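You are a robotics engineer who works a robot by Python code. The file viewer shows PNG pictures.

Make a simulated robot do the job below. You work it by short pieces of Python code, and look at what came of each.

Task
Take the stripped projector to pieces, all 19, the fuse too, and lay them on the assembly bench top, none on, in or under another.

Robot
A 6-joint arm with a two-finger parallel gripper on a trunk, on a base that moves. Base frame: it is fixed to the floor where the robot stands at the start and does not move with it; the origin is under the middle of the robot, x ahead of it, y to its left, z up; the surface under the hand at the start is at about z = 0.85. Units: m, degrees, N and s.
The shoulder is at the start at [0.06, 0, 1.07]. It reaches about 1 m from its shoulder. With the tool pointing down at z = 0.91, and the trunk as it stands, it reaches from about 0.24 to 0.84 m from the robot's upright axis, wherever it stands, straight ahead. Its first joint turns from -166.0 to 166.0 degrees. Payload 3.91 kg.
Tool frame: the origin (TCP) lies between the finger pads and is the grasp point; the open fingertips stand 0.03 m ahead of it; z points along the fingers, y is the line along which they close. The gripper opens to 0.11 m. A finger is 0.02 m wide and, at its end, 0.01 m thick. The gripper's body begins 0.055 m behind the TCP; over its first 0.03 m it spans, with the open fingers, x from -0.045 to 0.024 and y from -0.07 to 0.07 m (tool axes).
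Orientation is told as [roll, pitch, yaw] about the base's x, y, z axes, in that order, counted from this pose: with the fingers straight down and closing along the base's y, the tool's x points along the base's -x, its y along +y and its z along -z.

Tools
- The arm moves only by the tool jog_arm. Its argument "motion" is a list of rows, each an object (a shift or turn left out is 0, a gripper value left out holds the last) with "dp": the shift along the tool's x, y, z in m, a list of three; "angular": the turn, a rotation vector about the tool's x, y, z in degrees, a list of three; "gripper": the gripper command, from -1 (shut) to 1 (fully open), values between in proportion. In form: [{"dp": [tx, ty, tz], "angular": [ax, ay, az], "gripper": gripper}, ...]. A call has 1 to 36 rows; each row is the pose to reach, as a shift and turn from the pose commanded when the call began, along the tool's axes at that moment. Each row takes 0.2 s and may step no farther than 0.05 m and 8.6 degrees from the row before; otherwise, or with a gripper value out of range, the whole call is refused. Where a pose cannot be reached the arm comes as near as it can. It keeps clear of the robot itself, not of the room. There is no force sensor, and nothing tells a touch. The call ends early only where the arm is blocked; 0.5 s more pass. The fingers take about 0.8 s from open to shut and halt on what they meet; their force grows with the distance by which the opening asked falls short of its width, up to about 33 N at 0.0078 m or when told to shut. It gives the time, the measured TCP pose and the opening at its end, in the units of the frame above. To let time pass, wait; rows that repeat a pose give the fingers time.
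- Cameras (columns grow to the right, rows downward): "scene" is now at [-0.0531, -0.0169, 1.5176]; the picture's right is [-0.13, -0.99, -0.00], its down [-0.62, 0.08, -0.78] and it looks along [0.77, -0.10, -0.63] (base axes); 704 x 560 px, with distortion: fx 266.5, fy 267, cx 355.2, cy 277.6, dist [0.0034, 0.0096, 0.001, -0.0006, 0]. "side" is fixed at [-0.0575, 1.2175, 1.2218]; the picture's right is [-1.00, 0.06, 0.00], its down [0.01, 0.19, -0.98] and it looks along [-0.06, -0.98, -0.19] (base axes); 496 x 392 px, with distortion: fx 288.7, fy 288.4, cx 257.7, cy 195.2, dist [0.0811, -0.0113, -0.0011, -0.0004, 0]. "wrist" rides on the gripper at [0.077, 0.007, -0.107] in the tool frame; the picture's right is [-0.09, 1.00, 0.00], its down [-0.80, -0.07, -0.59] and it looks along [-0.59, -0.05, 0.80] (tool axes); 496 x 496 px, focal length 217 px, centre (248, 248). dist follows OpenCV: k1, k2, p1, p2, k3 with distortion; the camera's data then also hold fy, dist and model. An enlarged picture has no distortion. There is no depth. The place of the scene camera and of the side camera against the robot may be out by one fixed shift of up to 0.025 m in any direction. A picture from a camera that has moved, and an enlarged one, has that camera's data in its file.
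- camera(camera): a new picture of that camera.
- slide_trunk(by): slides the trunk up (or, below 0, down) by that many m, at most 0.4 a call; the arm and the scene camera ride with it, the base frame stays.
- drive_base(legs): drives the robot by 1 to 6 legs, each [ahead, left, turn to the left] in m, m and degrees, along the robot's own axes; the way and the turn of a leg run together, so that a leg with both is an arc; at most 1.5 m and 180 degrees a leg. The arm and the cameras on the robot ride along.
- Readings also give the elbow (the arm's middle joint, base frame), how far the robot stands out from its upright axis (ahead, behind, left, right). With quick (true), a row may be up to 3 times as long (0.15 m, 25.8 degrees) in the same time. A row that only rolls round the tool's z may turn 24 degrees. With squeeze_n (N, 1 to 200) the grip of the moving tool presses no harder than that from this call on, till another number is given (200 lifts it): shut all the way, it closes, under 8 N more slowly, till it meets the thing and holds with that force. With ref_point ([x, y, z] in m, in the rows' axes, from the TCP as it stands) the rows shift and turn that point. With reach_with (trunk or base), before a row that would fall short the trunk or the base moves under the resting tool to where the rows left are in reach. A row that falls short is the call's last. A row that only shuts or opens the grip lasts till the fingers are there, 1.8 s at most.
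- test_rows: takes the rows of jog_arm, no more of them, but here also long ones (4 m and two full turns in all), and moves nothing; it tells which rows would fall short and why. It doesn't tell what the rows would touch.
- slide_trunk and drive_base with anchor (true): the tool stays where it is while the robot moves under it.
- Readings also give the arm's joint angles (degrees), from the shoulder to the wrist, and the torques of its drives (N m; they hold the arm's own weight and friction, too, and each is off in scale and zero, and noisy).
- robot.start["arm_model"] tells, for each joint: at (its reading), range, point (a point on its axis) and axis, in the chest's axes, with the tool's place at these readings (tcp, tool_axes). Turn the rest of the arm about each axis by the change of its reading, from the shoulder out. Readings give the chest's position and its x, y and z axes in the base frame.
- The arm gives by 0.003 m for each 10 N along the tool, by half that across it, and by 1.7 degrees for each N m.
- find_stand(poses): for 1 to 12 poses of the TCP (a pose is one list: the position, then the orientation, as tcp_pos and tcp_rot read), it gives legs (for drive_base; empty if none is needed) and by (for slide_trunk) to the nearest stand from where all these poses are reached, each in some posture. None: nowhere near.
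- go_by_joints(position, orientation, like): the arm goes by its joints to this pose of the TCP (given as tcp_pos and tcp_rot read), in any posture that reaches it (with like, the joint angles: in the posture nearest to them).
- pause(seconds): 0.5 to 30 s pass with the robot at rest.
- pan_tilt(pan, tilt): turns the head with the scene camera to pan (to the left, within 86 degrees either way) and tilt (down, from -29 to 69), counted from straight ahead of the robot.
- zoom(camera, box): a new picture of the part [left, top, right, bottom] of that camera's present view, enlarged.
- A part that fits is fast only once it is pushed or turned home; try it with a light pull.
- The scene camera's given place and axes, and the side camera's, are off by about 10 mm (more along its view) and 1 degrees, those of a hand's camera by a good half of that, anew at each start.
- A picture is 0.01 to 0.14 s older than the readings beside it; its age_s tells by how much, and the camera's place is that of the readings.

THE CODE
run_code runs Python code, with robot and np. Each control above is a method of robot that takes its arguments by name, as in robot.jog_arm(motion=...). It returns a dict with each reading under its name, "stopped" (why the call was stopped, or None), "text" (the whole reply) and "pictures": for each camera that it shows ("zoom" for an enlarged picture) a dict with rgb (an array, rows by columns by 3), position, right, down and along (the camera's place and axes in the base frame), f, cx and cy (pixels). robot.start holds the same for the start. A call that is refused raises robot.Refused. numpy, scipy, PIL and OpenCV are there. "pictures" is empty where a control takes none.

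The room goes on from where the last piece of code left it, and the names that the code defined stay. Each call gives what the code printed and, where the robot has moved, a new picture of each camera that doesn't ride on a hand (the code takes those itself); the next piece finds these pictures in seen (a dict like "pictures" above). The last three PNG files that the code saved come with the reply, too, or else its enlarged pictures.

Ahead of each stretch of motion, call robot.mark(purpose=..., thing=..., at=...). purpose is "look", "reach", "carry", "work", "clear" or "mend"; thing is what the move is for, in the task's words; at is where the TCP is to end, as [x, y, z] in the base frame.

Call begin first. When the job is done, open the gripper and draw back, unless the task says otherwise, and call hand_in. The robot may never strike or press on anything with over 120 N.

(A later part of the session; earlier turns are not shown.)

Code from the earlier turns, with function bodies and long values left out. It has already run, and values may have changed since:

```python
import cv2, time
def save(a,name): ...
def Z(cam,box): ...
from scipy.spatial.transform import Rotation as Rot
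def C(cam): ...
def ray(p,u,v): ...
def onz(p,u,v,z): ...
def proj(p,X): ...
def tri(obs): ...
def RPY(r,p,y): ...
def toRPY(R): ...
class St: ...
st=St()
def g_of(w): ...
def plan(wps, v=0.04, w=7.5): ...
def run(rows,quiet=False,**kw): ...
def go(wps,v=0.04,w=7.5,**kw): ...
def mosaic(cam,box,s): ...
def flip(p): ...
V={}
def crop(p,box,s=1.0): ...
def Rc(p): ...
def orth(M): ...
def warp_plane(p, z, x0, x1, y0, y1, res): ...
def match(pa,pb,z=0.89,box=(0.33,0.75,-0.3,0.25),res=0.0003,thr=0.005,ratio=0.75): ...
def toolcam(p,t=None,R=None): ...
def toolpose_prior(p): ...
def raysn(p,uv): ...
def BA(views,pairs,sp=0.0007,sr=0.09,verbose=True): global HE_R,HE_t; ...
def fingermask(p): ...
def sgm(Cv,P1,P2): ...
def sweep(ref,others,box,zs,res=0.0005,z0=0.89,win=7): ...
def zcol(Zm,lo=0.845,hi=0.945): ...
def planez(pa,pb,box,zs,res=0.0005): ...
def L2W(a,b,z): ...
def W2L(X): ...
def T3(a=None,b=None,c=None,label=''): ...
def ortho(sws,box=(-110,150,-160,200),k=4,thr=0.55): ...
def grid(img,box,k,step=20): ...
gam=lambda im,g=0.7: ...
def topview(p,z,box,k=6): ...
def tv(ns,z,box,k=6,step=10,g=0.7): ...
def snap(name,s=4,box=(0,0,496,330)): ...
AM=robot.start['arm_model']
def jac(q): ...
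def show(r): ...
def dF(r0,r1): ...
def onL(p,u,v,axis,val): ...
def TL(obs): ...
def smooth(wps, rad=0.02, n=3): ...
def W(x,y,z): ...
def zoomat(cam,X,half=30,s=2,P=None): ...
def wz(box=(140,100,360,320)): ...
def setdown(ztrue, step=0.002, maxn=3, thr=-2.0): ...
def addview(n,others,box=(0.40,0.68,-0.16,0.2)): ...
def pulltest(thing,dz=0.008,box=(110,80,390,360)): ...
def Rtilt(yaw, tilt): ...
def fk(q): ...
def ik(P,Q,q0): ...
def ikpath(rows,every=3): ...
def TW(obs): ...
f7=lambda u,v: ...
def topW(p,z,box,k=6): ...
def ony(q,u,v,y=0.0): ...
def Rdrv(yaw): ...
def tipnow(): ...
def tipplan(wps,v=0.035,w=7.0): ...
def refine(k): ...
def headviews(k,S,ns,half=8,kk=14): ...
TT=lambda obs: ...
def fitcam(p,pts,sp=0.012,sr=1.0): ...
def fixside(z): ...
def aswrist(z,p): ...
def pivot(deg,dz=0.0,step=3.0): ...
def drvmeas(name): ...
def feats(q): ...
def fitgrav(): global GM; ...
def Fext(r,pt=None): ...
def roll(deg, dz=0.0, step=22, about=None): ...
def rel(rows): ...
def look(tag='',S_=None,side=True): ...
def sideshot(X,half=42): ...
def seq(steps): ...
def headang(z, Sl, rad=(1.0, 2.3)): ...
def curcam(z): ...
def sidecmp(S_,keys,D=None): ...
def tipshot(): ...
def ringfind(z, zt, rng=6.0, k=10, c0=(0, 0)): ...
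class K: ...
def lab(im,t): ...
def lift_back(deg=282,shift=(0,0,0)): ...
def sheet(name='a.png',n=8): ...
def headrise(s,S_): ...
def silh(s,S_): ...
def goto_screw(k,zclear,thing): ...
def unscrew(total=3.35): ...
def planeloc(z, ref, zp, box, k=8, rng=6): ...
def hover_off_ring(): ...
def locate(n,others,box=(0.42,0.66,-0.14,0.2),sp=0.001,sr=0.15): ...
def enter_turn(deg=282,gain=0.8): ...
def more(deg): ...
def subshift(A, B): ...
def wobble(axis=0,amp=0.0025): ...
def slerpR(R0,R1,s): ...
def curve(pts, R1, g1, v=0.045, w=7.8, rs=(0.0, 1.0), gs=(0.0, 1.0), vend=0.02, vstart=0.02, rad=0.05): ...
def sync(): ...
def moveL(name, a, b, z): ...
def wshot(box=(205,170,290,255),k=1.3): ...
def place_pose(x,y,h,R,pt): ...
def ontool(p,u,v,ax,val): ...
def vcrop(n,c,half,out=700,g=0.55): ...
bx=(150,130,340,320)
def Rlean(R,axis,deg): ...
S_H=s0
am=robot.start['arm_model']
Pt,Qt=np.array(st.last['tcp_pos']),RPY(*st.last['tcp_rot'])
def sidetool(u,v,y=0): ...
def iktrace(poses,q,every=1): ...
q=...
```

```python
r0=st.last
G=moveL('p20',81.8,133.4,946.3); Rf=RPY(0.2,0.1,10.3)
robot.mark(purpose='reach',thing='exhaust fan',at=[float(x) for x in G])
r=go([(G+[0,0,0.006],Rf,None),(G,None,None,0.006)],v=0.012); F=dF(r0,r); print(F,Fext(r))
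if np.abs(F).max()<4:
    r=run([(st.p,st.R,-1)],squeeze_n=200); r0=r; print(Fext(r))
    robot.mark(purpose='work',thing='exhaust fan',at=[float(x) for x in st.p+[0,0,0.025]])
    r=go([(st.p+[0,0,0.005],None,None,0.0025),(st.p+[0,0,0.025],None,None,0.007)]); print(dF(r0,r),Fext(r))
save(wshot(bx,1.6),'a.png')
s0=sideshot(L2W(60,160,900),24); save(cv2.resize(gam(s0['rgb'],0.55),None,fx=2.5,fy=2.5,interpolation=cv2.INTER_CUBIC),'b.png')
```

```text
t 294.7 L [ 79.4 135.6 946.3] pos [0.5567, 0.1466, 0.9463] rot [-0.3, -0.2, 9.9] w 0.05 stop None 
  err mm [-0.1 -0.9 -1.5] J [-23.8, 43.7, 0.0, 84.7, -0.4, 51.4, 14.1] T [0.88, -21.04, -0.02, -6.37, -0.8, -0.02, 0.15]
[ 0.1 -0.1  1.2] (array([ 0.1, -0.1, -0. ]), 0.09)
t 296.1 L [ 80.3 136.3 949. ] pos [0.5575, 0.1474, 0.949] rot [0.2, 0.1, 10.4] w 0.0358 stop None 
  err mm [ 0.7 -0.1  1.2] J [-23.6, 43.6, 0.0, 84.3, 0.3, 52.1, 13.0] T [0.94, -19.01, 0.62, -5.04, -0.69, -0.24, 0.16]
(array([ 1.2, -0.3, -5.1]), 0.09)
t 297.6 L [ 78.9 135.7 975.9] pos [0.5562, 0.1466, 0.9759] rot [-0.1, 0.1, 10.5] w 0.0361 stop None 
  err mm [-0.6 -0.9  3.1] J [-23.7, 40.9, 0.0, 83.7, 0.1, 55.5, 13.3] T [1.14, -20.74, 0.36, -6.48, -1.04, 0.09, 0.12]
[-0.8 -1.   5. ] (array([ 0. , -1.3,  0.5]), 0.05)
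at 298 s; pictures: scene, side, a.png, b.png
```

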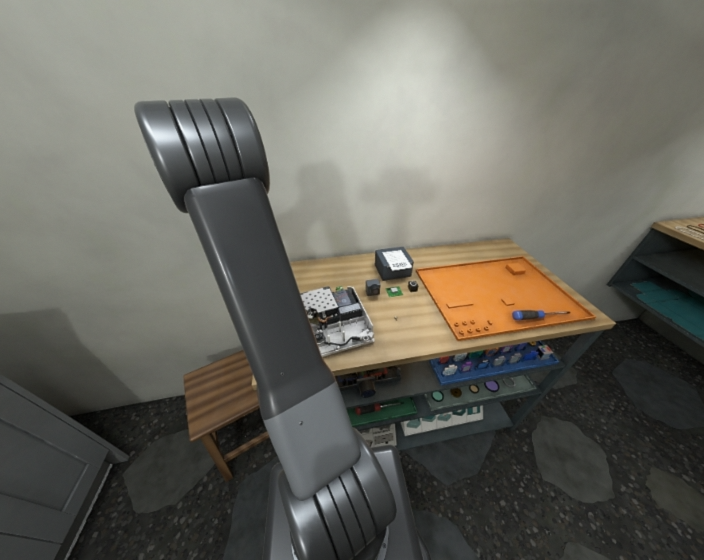

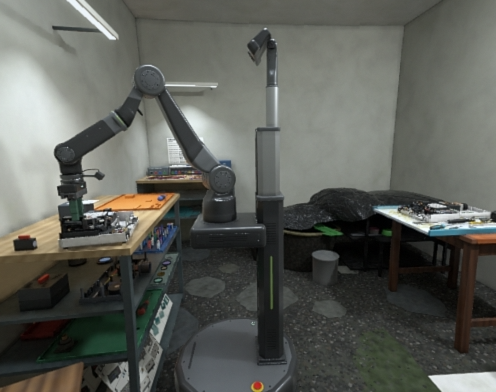

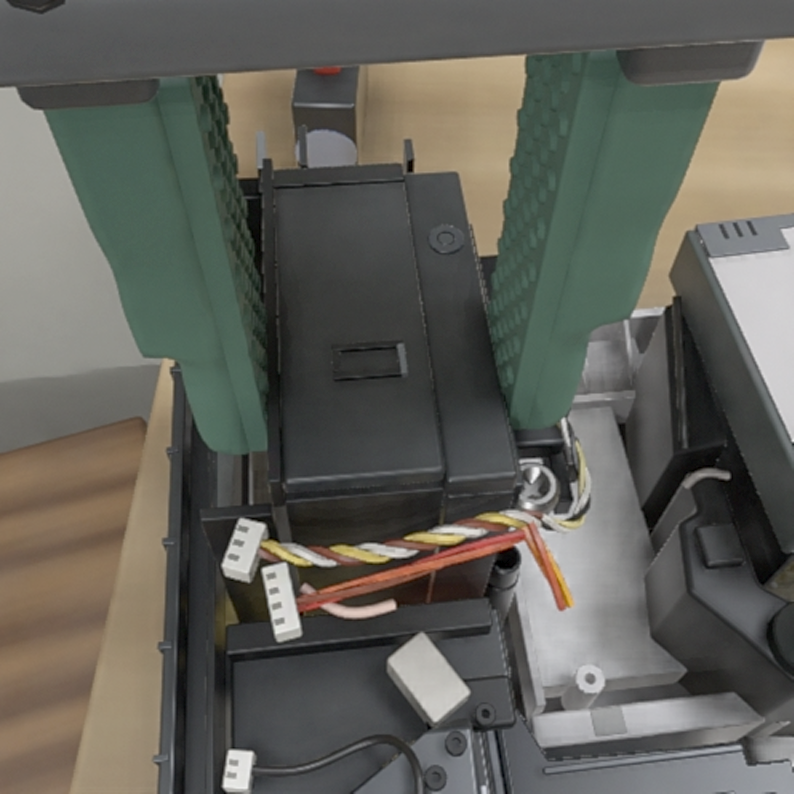

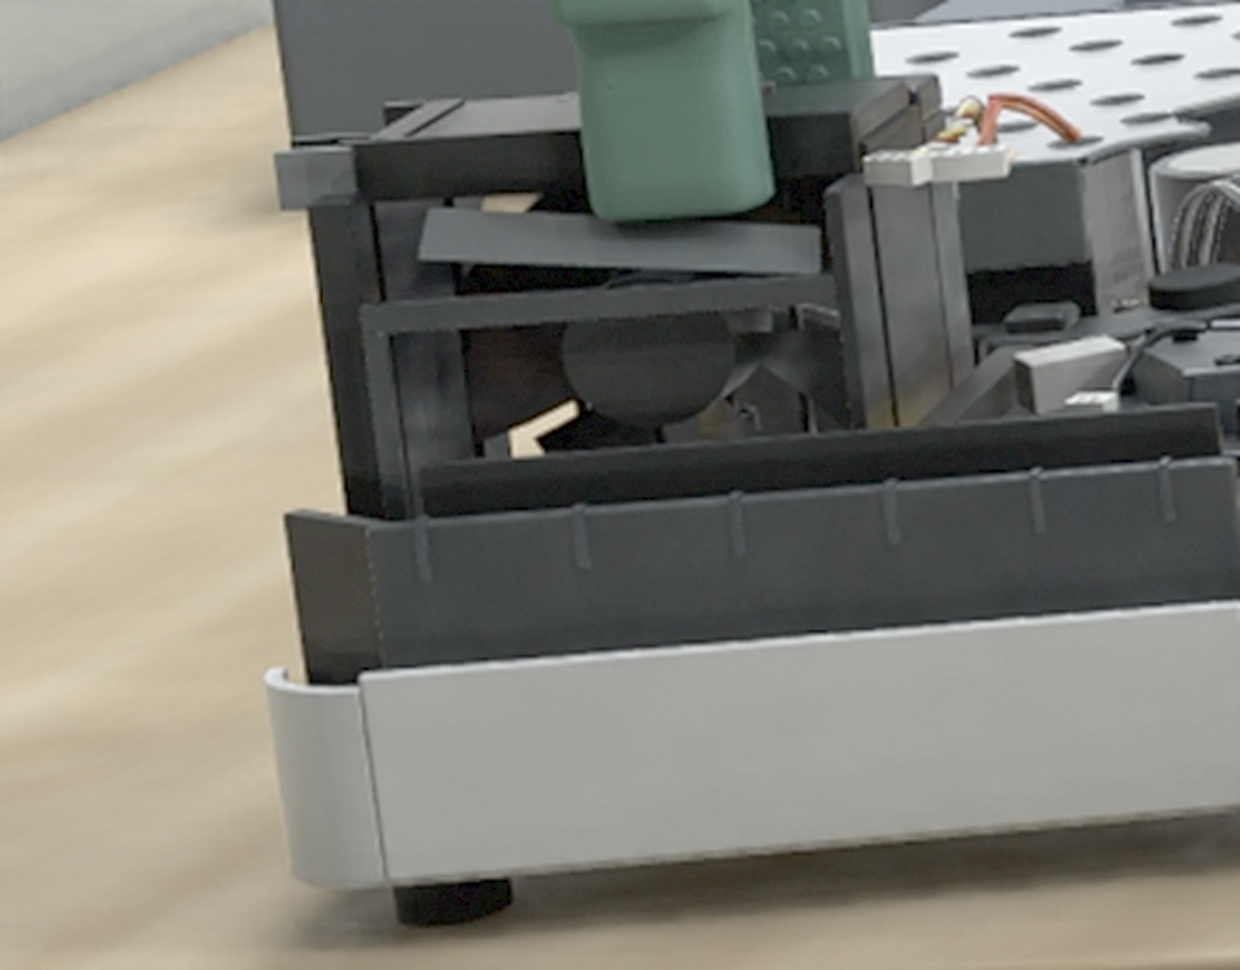

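```python
sync()
robot.mark(purpose='carry',thing='exhaust fan',at=[0.465,-0.315,0.938])
r=go([(W(st.p[0],st.p[1],1.005),None,None,0.01),(W(st.p[0],st.p[1],1.032),None,None,0.02)]); print(Fext(r))
S_F=sideshot(st.p+[0.005,0,-0.05],20); save(cv2.resize(gam(S_F['rgb'],0.5),None,fx=2.5,fy=2.5,interpolation=cv2.INTER_CUBIC),'b.png'); FP=(np.array(r['tcp_pos']),RPY(*r['tcp_rot']))
snap('f1'); save(gam(V['f1']['rgb'],0.6),'a.png')
```

```text
t 299.0 L [  79.1  135.4 1028.7] pos [0.5564, 0.1463, 1.0287] rot [-0.1, 0.2, 10.4] w 0.0361 stop None 
  err mm [ 0.2 -0.3 -3.3] J [-23.6, 36.6, 0.0, 80.6, 0.1, 63.0, 13.2] T [0.77, -20.59, 0.26, -7.9, -1.0, 0.0, 0.05]
(array([ 0.1, -0.3,  1.7]), -0.02)
at 299 s; pictures: scene, side, b.png, a.png
```

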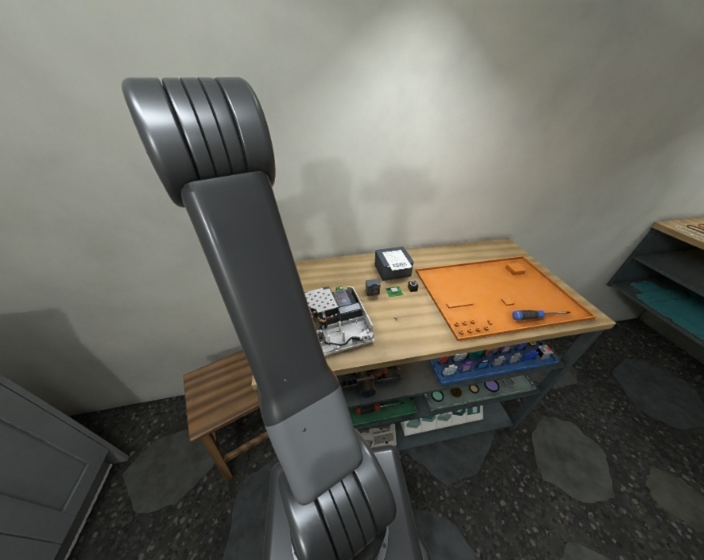

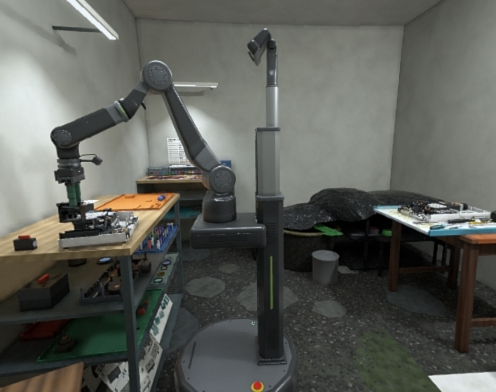

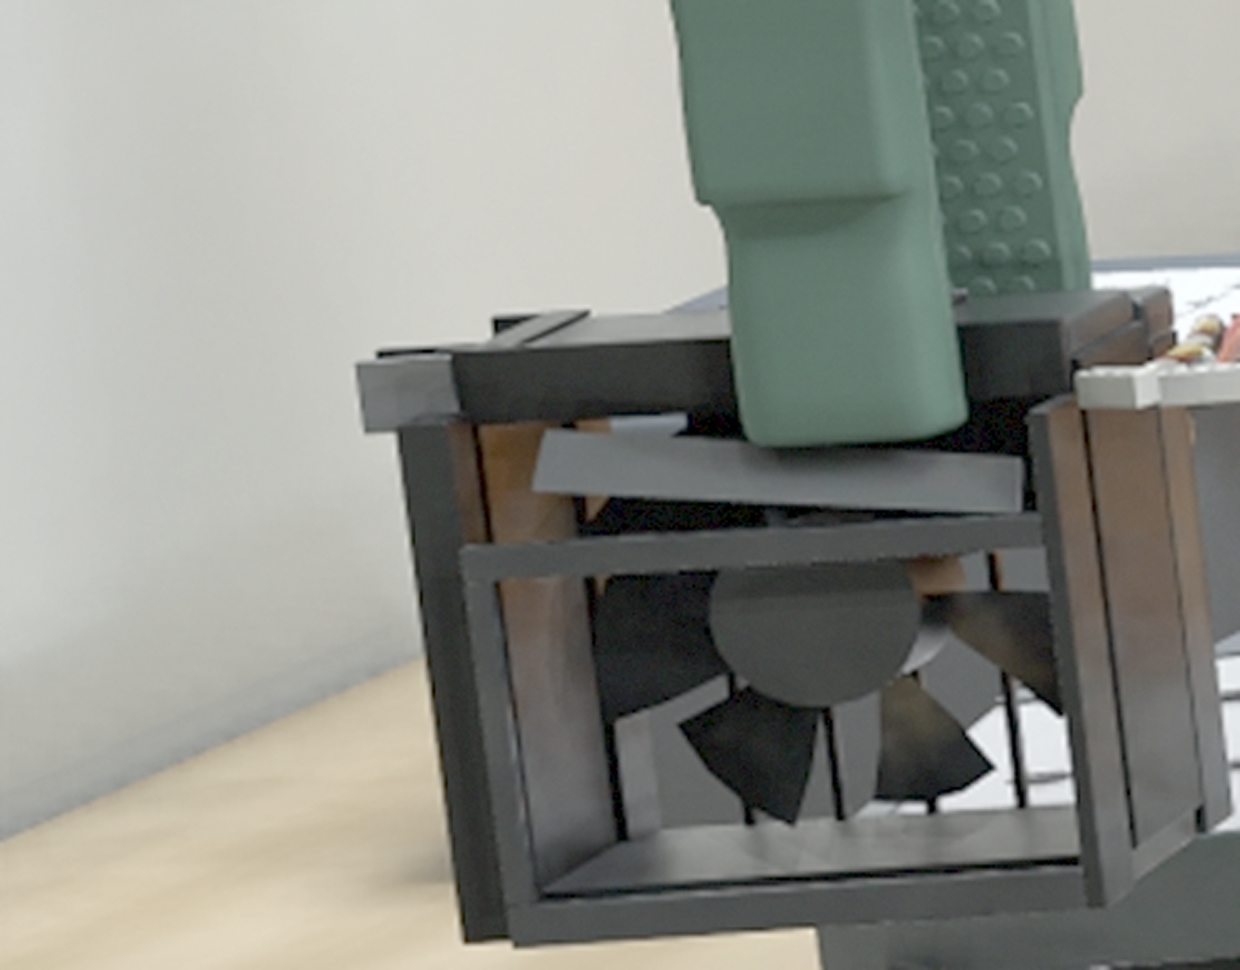

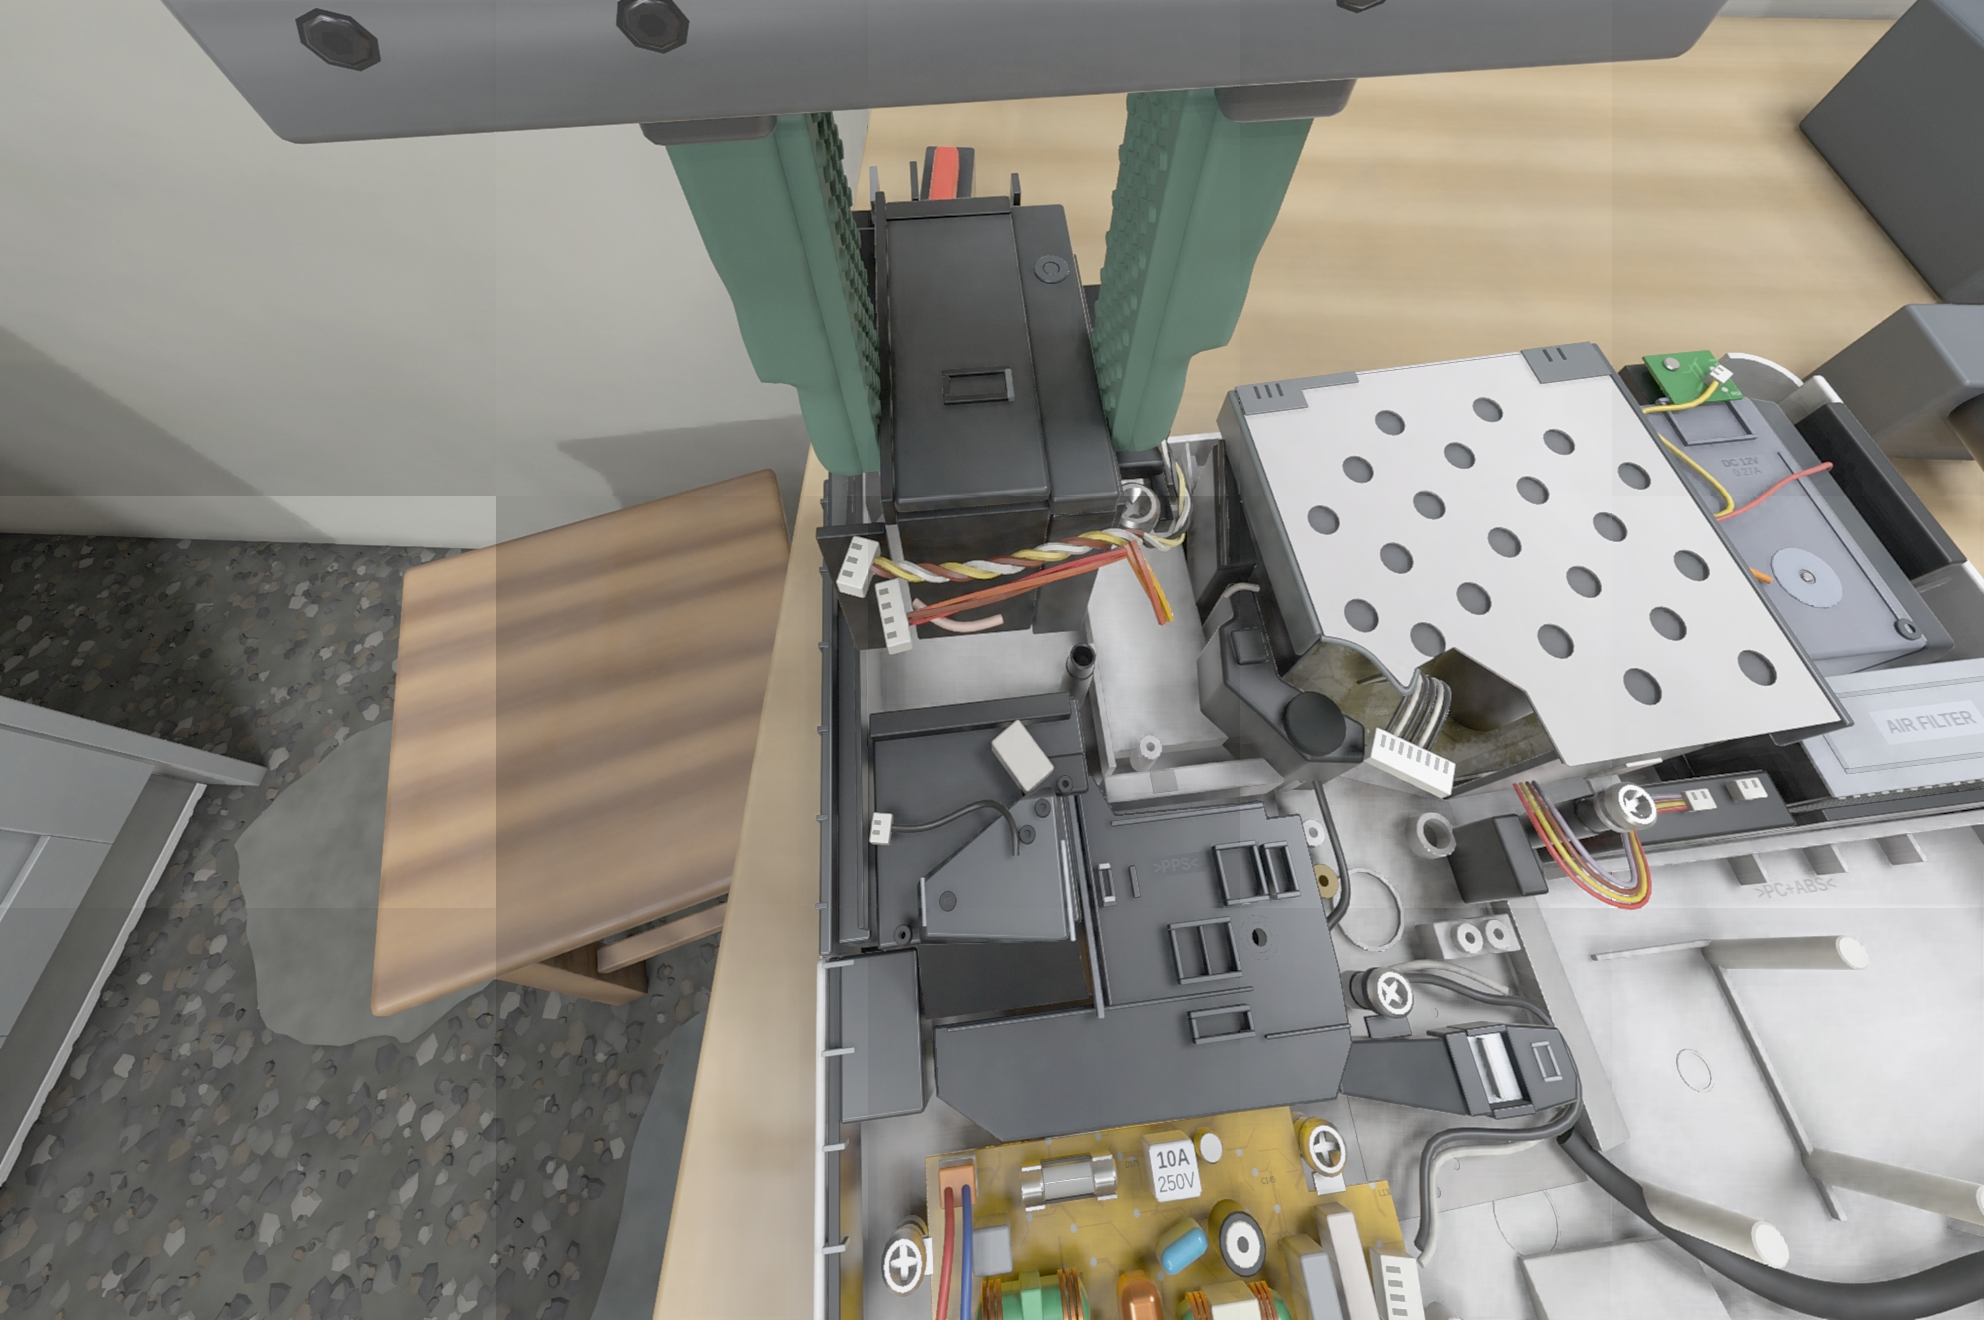

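```python
Pt,Qt=FP
def sidet(S_,k,u,v,y):
    o,d=ray(S_,u/k,v/k); o=Qt.T@(o-Pt); d=Qt.T@d; return ((o+d*(y/1000-o[1])/d[1])*1000).round(1)
for nm,(u,v,y) in dict(tipmid=(850,444,26),botF=(1090,906,29),botR=(513,945,29),rearflangeB=(466,941,24),rearflangeT=(400,432,24),finT=(358,362,20),finB=(365,432,20),topF=(1060,322,19),frontflangeT=(1030,412,29),backbot=(1228,815,-18)).items(): print(nm,sidet(S_F,2.5,u,v,y))
locate('f1',['p1','p5','p20','w3','t1','t4','b1','d1'],box=(0.42,0.535,-0.14,0.2))
```

```text
tipmid [ 0.7 26.  29.3]
botF [19.7 29.  85.2]
botR [-40.   29.   84.5]
rearflangeB [-46.6  24.   84.8]
rearflangeT [-45.3  24.   24.8]
finT [-50.   20.   17.2]
finB [-50.4  20.   25.3]
topF [21.8 19.  18. ]
frontflangeT [20.7 29.  26.4]
backbot [ 20.6 -18.   86.7]
f1 [32, 136, 141, 119, 36, 46, 13, 21] shift [ 5.8 -3.8 -0.2] [ 0.04 -0.14 -1.57] tool L [  83.8  130.7 1029.6] [-0.03  0.03  8.82] cmd L [  78.9  135.7 1032. ]
at 299 s; pictures: none, as the robot has not moved
```

```python
sync(); st.p[2]+=0.002
Rs=RPY(0,0,26.8); hov=W(0.453,-0.318,0.946)
rows=curve([W(0.52,-0.05,1.04),W(hov[0],hov[1],1.035),hov],Rs,-1,rs=(0.1,0.8),vstart=0.012,vend=0.008,v=0.04)
print(len(rows)); r=run(rows); print(Fext(r))
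snap('f2'); save(gam(V['f2']['rgb'],0.7),'a.png')
z=zoomat('scene',st.p+[0,0,-0.05],40,1); save(gam(z['rgb']),'b.png')
```

```text
16
t 303.3 L [ -96.7 -306.5  941.5] pos [0.4535, -0.318, 0.9415] rot [0.2, -0.2, 26.5] w 0.0361 stop None 
  err mm [ 0.5  0.  -4.5] J [31.7, 43.2, 0.0, 86.8, 0.4, 50.0, -58.4] T [1.0, -21.52, 0.3, -5.69, -0.84, -0.13, 0.05]
(array([-0.2, -0.6,  0.4]), -0.02)
at 303 s; pictures: scene, side, a.png, b.png
```

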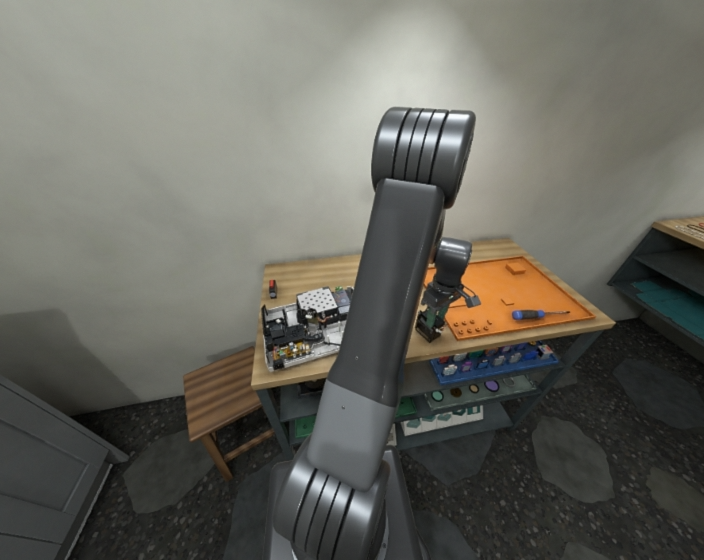

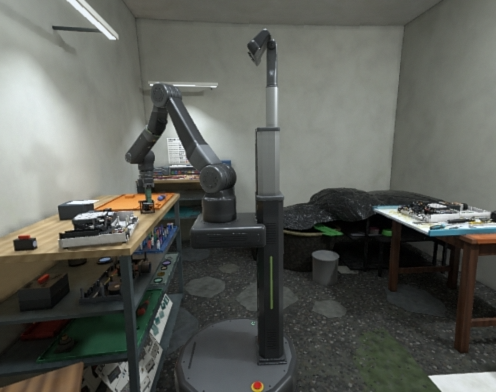

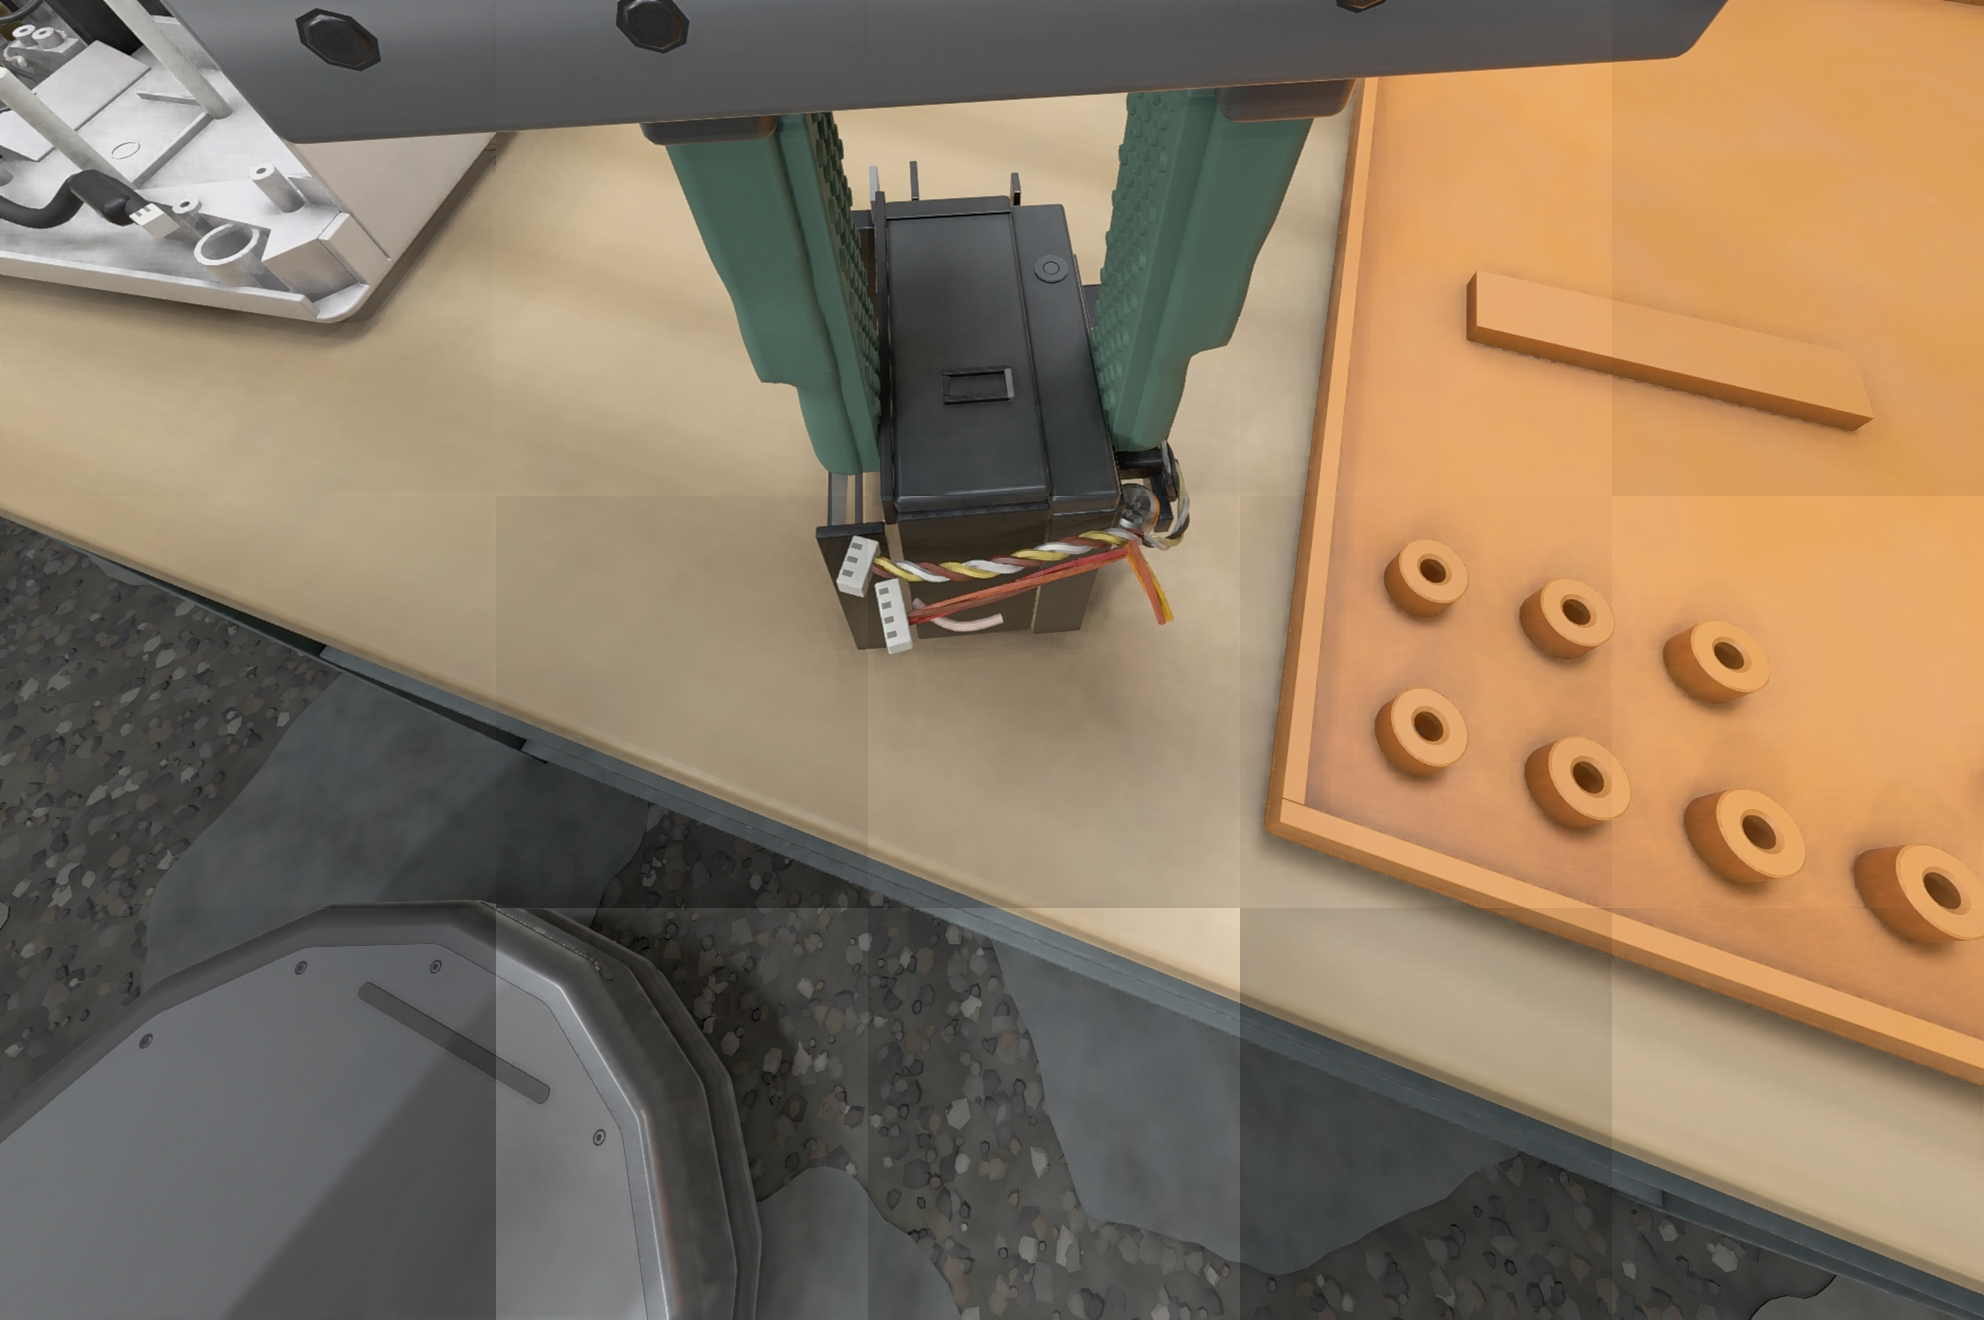

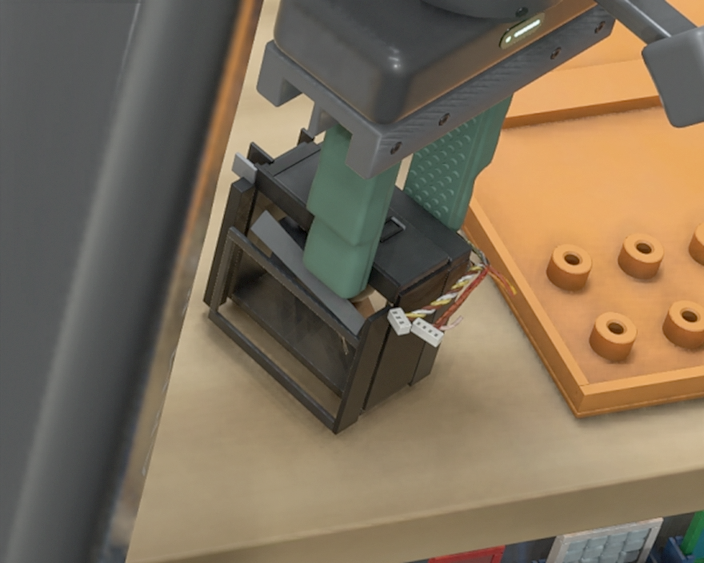

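```python
def touchdown(d0,step=0.0015,maxn=4,thr=-2.2):
    r0=st.last
    for i in range(maxn+1):
        r=go([(st.p+[0,0,-(d0 if i==0 else step)],None,None)],v=0.003,quiet=True); F=dF(r0,r); print('  read z %.4f F'%r['tcp_pos'][2],F,r['tcp_rot'],r['grip_width'])
        if F[2]<thr: return True
    return False
sync(); ok=touchdown(0.0055); print(ok,Fext(st.last))
FP=(np.array(st.last['tcp_pos']),RPY(*st.last['tcp_rot']))
z=zoomat('scene',st.p+[0,0,-0.06],26,1); save(gam(z['rgb']),'b.png')
```

```text
read z 0.9366 F [ 0.1  0.2 -2.5] [0.2, -0.2, 26.5] 0.0361
True (array([-0.1, -0.1, -1.5]), 0.07)
at 304 s; pictures: scene, side, b.png
```

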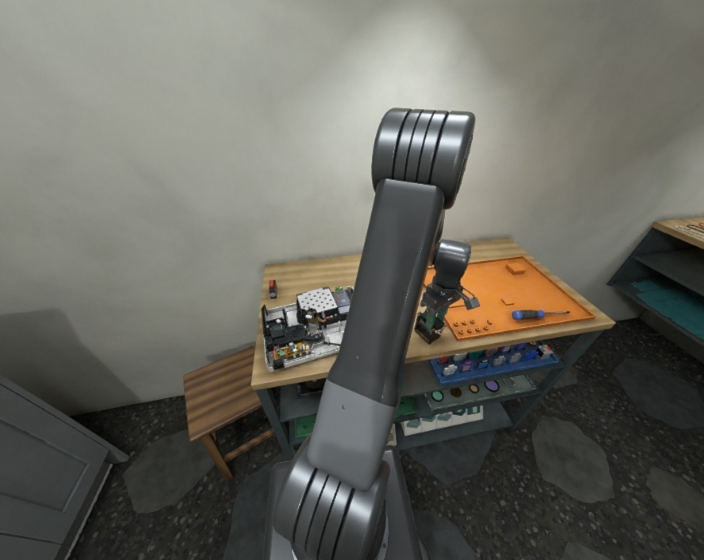

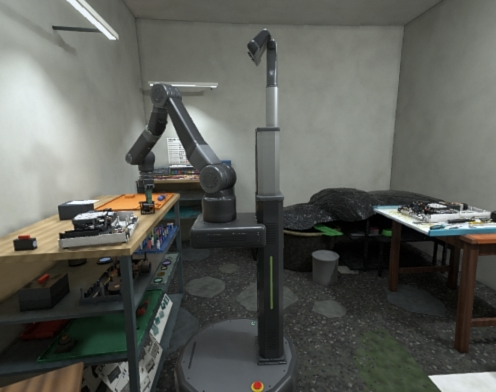

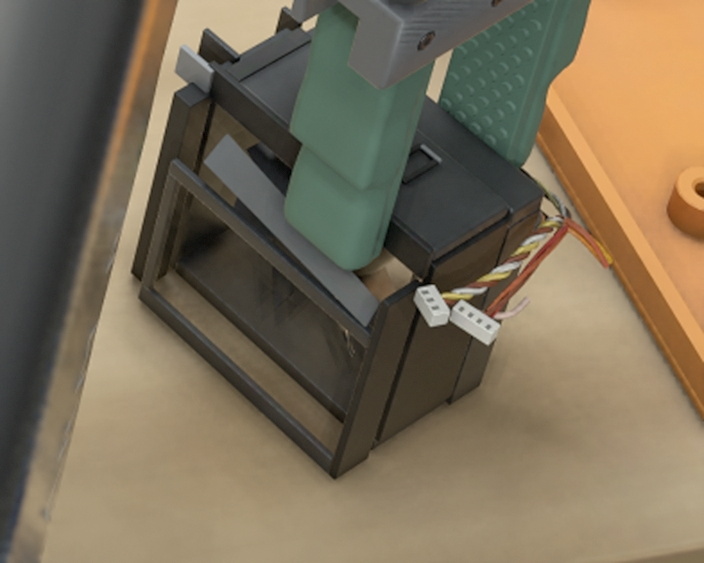

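```python
Pt,Qt=FP; FYAW=26.5; FA=np.array([np.cos(np.radians(FYAW)),np.sin(np.radians(FYAW)),0]); FB=np.array([-FA[1],FA[0],0])
FO_=Pt-[0,0,0.0005]
def F2W(a,b,z): return FO_+FA*(a-81.7)/1000+FB*(b-133.3)/1000+np.array([0,0,(z-949)/1000])
def W2F(X): d=(np.array(X)-FO_)*1000; return np.array([81.7+d@FA,133.3+d@FB,949+d[2]])
robot.mark(purpose='clear',thing='exhaust fan',at=[float(x) for x in st.p+[0,0,0.025]])
r=run([(st.p+[0,0,-0.0005],st.R,g_of(0.056))]); i0=wshot(bx,1.6)
RA=Rtilt(FYAW+90,78); GA=F2W(94.2,158,907.5); preA=GA-RA@[0,0,0.046]
ft=np.array([0,0,0.030])
keys=[(F2W(81.7,133.3,932),0,0,0.060),(F2W(82,135,946),0.0,0.0,0.066),(F2W(86,152,952),0.45,0.3,0.078),(F2W(91,171,946),0.85,0.62,0.084),(F2W(94.2,178,928),1,0.88,0.084),(preA+RA@ft,1,1,0.084)]
from scipy.interpolate import PchipInterpolator as PC
tt=np.array([0,1,5.5,10,13.5,16.]); kp=PC(tt,np.array([np.r_[k_[0],k_[1:]] for k_ in keys]))
rows=[]
for t_ in np.arange(0,16.1,1):
    v_=kp(t_); Q_=Rtilt(FYAW+90*v_[3],78*v_[4]); rows.append((v_[:3]-Q_@ft,Q_,g_of(v_[5])))
ikpath(rows,2); print([round(np.degrees(np.linalg.norm(Rot.from_matrix(rows[i][1].T@rows[i+1][1]).as_rotvec())),1) for i in range(len(rows)-1)])
print(robot.test_rows(motion=rel(rows+[(GA,RA,rows[-1][2])]))['text'][:500]); ROWS=rows
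save(i0,'a.png')
```

```text
t 304.8 L [ -97.1 -304.3  934.2] pos [0.4528, -0.3159, 0.9342] rot [0.2, -0.1, 26.5] w 0.0559 stop None 
  err mm [-0.7  2.1 -1.3] J [31.5, 43.5, 0.0, 87.4, 0.2, 49.0, -58.2] T [1.11, -20.17, 0.66, -6.26, -0.66, 0.02, 0.03]
0 [ 0.454 -0.317  0.949] [ 32.  43.   0.  87.   0.  51. -58.]
2 [ 0.454 -0.312  0.966] [ 30.  41.   0.  86.  -2.  54. -59.]
4 [ 0.456 -0.299  0.968] [ 24.  41.   0.  90. -17.  54. -65.]
6 [ 0.453 -0.284  0.966] [ 19.  40.   0. 100. -37.  47. -63.]
8 [ 0.447 -0.269  0.961] [ 17.  39.   0. 112. -68.  39. -48.]
10 [ 0.441 -0.257  0.953] [  21.   41.    0.  122. -107.   41.  -23.]
12 [ 0.435 -0.25   0.939] [  24.   47.    0.  127. -135.   56.   -5.]
14 [ 0.433 -0.246  0.922] [  24.   57.    0.  128. -142.   75.    3.]
16 [ 0.434 -0.249  0.904] [  24.   65.    0.  126. -141.   87.    7.]
[np.float64(0.0), np.float64(4.2), np.float64(10.4), np.float64(13.4), np.float64(13.2), np.float64(10.7), np.float64(10.5), np.float64(10.3), np.float64(9.6), np.float64(8.4), np.float64(8.0), np.float64(7.8), np.float64(6.4), np.float64(4.6), np.float64(3.9), np.float64(3.3)]
every row is in reach
at 305 s; pictures: scene, side, a.png
```

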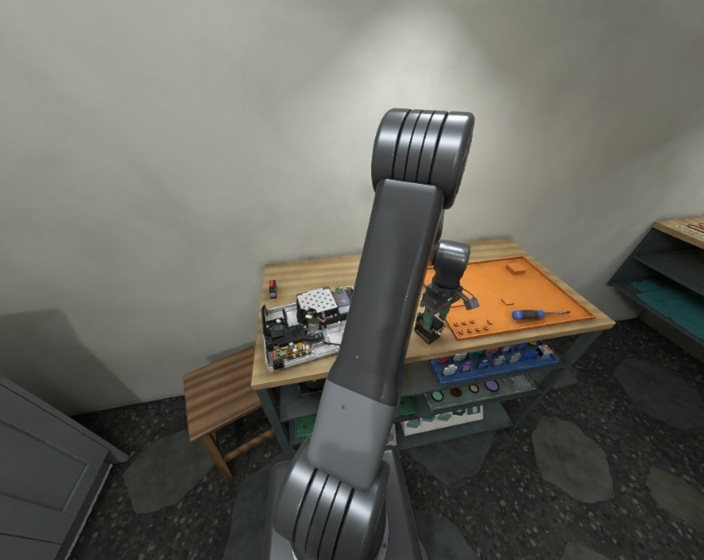

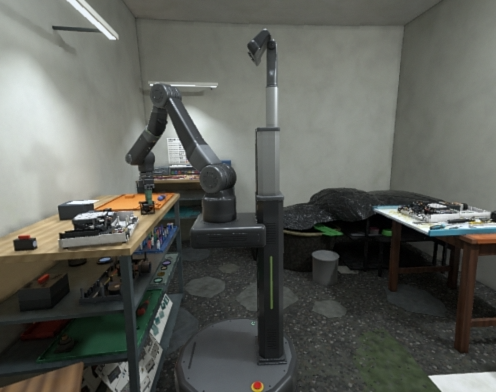

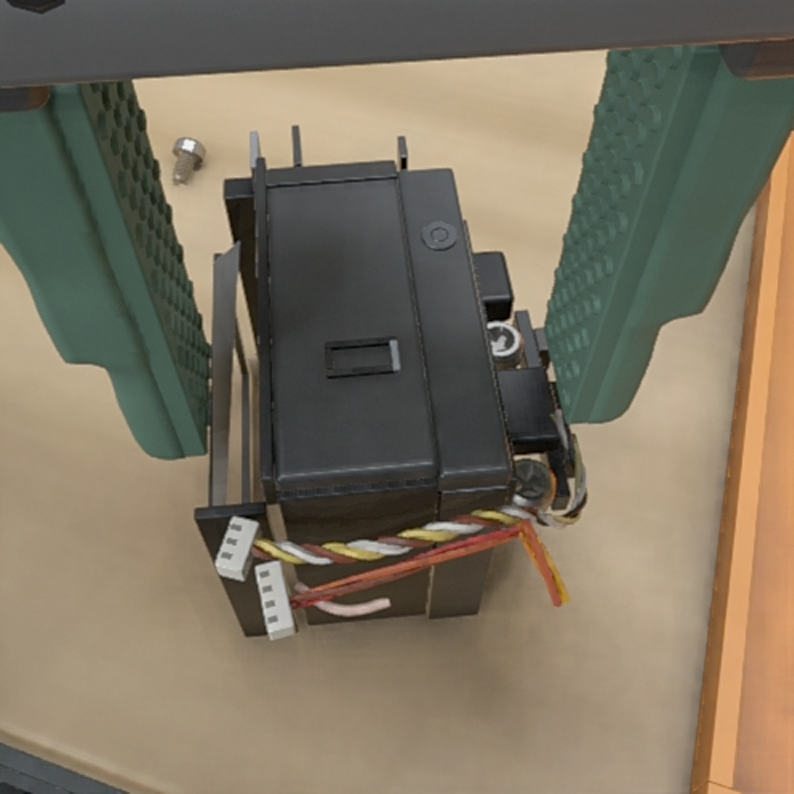

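```python
def onW(p,u,v,z):
    o,d=ray(p,u,v); return o+d*(z-o[2])/d[2]
for nm,(u,v,z) in dict(walltop=(345,213,0.903),walltop2=(292,143,0.903),cornerlow=(325,320,0.862),boss=(228,245,0.885)).items(): print(nm,onW(V['f2'],u,v,z).round(3),onW(V['f2'],u,v,z-0.015).round(3))
print(L2W(-72,-128,903),L2W(-50,-128,903))
HAND=[((-24,24),(-70,70),(-115,-55)),((-45,-24),(-30,30),(-95,-57)),((-38,38),(-38,38),(-160,-115)),((-45,45),(-52,52),(-250,-160)),((72,102),(-8,22),(-140,-100))]
def handdist(P_,Q_,pts):
    best=(9,None)
    for X in pts:
        l=Q_.T@(np.array(X)-P_)*1000
        for i,B_ in enumerate(HAND):
            d=np.linalg.norm([max(B_[k][0]-l[k],0,l[k]-B_[k][1]) for k in range(3)])/1000
            if d<best[0]: best=(d,i)
    return round(best[0]*1000),best[1]
wall=[L2W(a_,-128,903) for a_ in range(-60,130,5)]+[L2W(-72,b_,880) for b_ in range(-128,170,8)]+[L2W(-47,-41.6,904),L2W(-47,2.7,904)]
print([handdist(P_,Q_,wall) for P_,Q_,g_ in ROWS], handdist(GA,RA,wall))
```

```text
walltop [ 0.455 -0.165  0.903] [ 0.463 -0.146  0.888]
walltop2 [ 0.468 -0.136  0.903] [ 0.477 -0.113  0.888]
cornerlow [ 0.445 -0.136  0.862] [ 0.451 -0.118  0.847]
boss [ 0.446 -0.123  0.885] [ 0.452 -0.102  0.87 ]
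[ 0.4494 -0.1379  0.903 ] [ 0.4711 -0.1343  0.903 ]
[(149, 0), (158, 0), (157, 0), (154, 0), (148, 1), (134, 1), (122, 1), (112, 1), (99, 1), (84, 1), (70, 1), (59, 1), (51, 1), (37, 0), (23, 0), (10, 0), (5, 0)] (19, 0)
at 305 s; pictures: none, as the robot has not moved
```

```python
GA0=F2W(88.5,158,908.5); tipA=GA0+RA@ft
keys=[(F2W(81.7,133.3,918),0,0,0.056),(F2W(82,133.5,946),0.0,0.0,0.072),(F2W(85,133,953),0.5,0.25,0.11),(F2W(88.5,132,951),0.97,0.58,0.11),(F2W(88.5,131,932),1,0.88,0.11),(tipA+[0,0,0.004],1,1,0.11)]
kp=PC(np.array([0,2,8,14,18,21.]),np.array([np.r_[k_[0],k_[1:]] for k_ in keys]))
def sample(fun,T,w=8.0,v=0.02):
    ts=np.linspace(0,T,600); Ps=[fun(t_) for t_ in ts]
    c=np.r_[0,np.cumsum([max(np.linalg.norm(Ps[i+1][0]-Ps[i][0])/v,np.degrees(np.linalg.norm(Rot.from_matrix(Ps[i][1].T@Ps[i+1][1]).as_rotvec()))/w) for i in range(599)])]
    n=int(np.ceil(c[-1])); return [fun(np.interp(c[-1]*i/n,c,ts)) for i in range(1,n+1)]
def fA(t_):
    v_=kp(t_); Q_=Rtilt(FYAW+90*v_[3],78*v_[4]); return (v_[:3]-Q_@ft,Q_,g_of(v_[5]))
rows=sample(fA,21,8.0,0.014); print(len(rows),[handdist(P_,Q_,wall)[0] for P_,Q_,g_ in rows])
robot.mark(purpose='reach',thing='exhaust fan',at=[float(x) for x in GA])
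sync(); r=run(rows); print(Fext(r),W2F(r['tcp_pos']))
snap('f3'); save(gam(V['f3']['rgb'],0.7),'a.png')
z=zoomat('scene',st.p+[0,0,-0.0],45,1); save(gam(z['rgb']),'b.png')
```

```text
20 [149, 158, 160, 161, 161, 159, 153, 148, 144, 140, 135, 128, 119, 111, 102, 87, 71, 45, 26, 20]
t 309.2 L [ -96.3 -281.1  902. ] pos [0.4499, -0.2929, 0.902] rot [-1.1, 78.1, 115.7] w 0.1084 stop None 
  err mm [ 0.7 -0.8  2.4] J [30.8, 64.1, 0.0, 121.7, -148.2, 83.1, 3.5] T [0.33, -19.78, 0.69, 1.0, -0.03, 1.12, -0.01]
(array([ 0.2, -1.2,  0.4]), -0.07) [ 88.7839 156.9209 914.9   ]
at 309 s; pictures: scene, side, a.png, b.png
```

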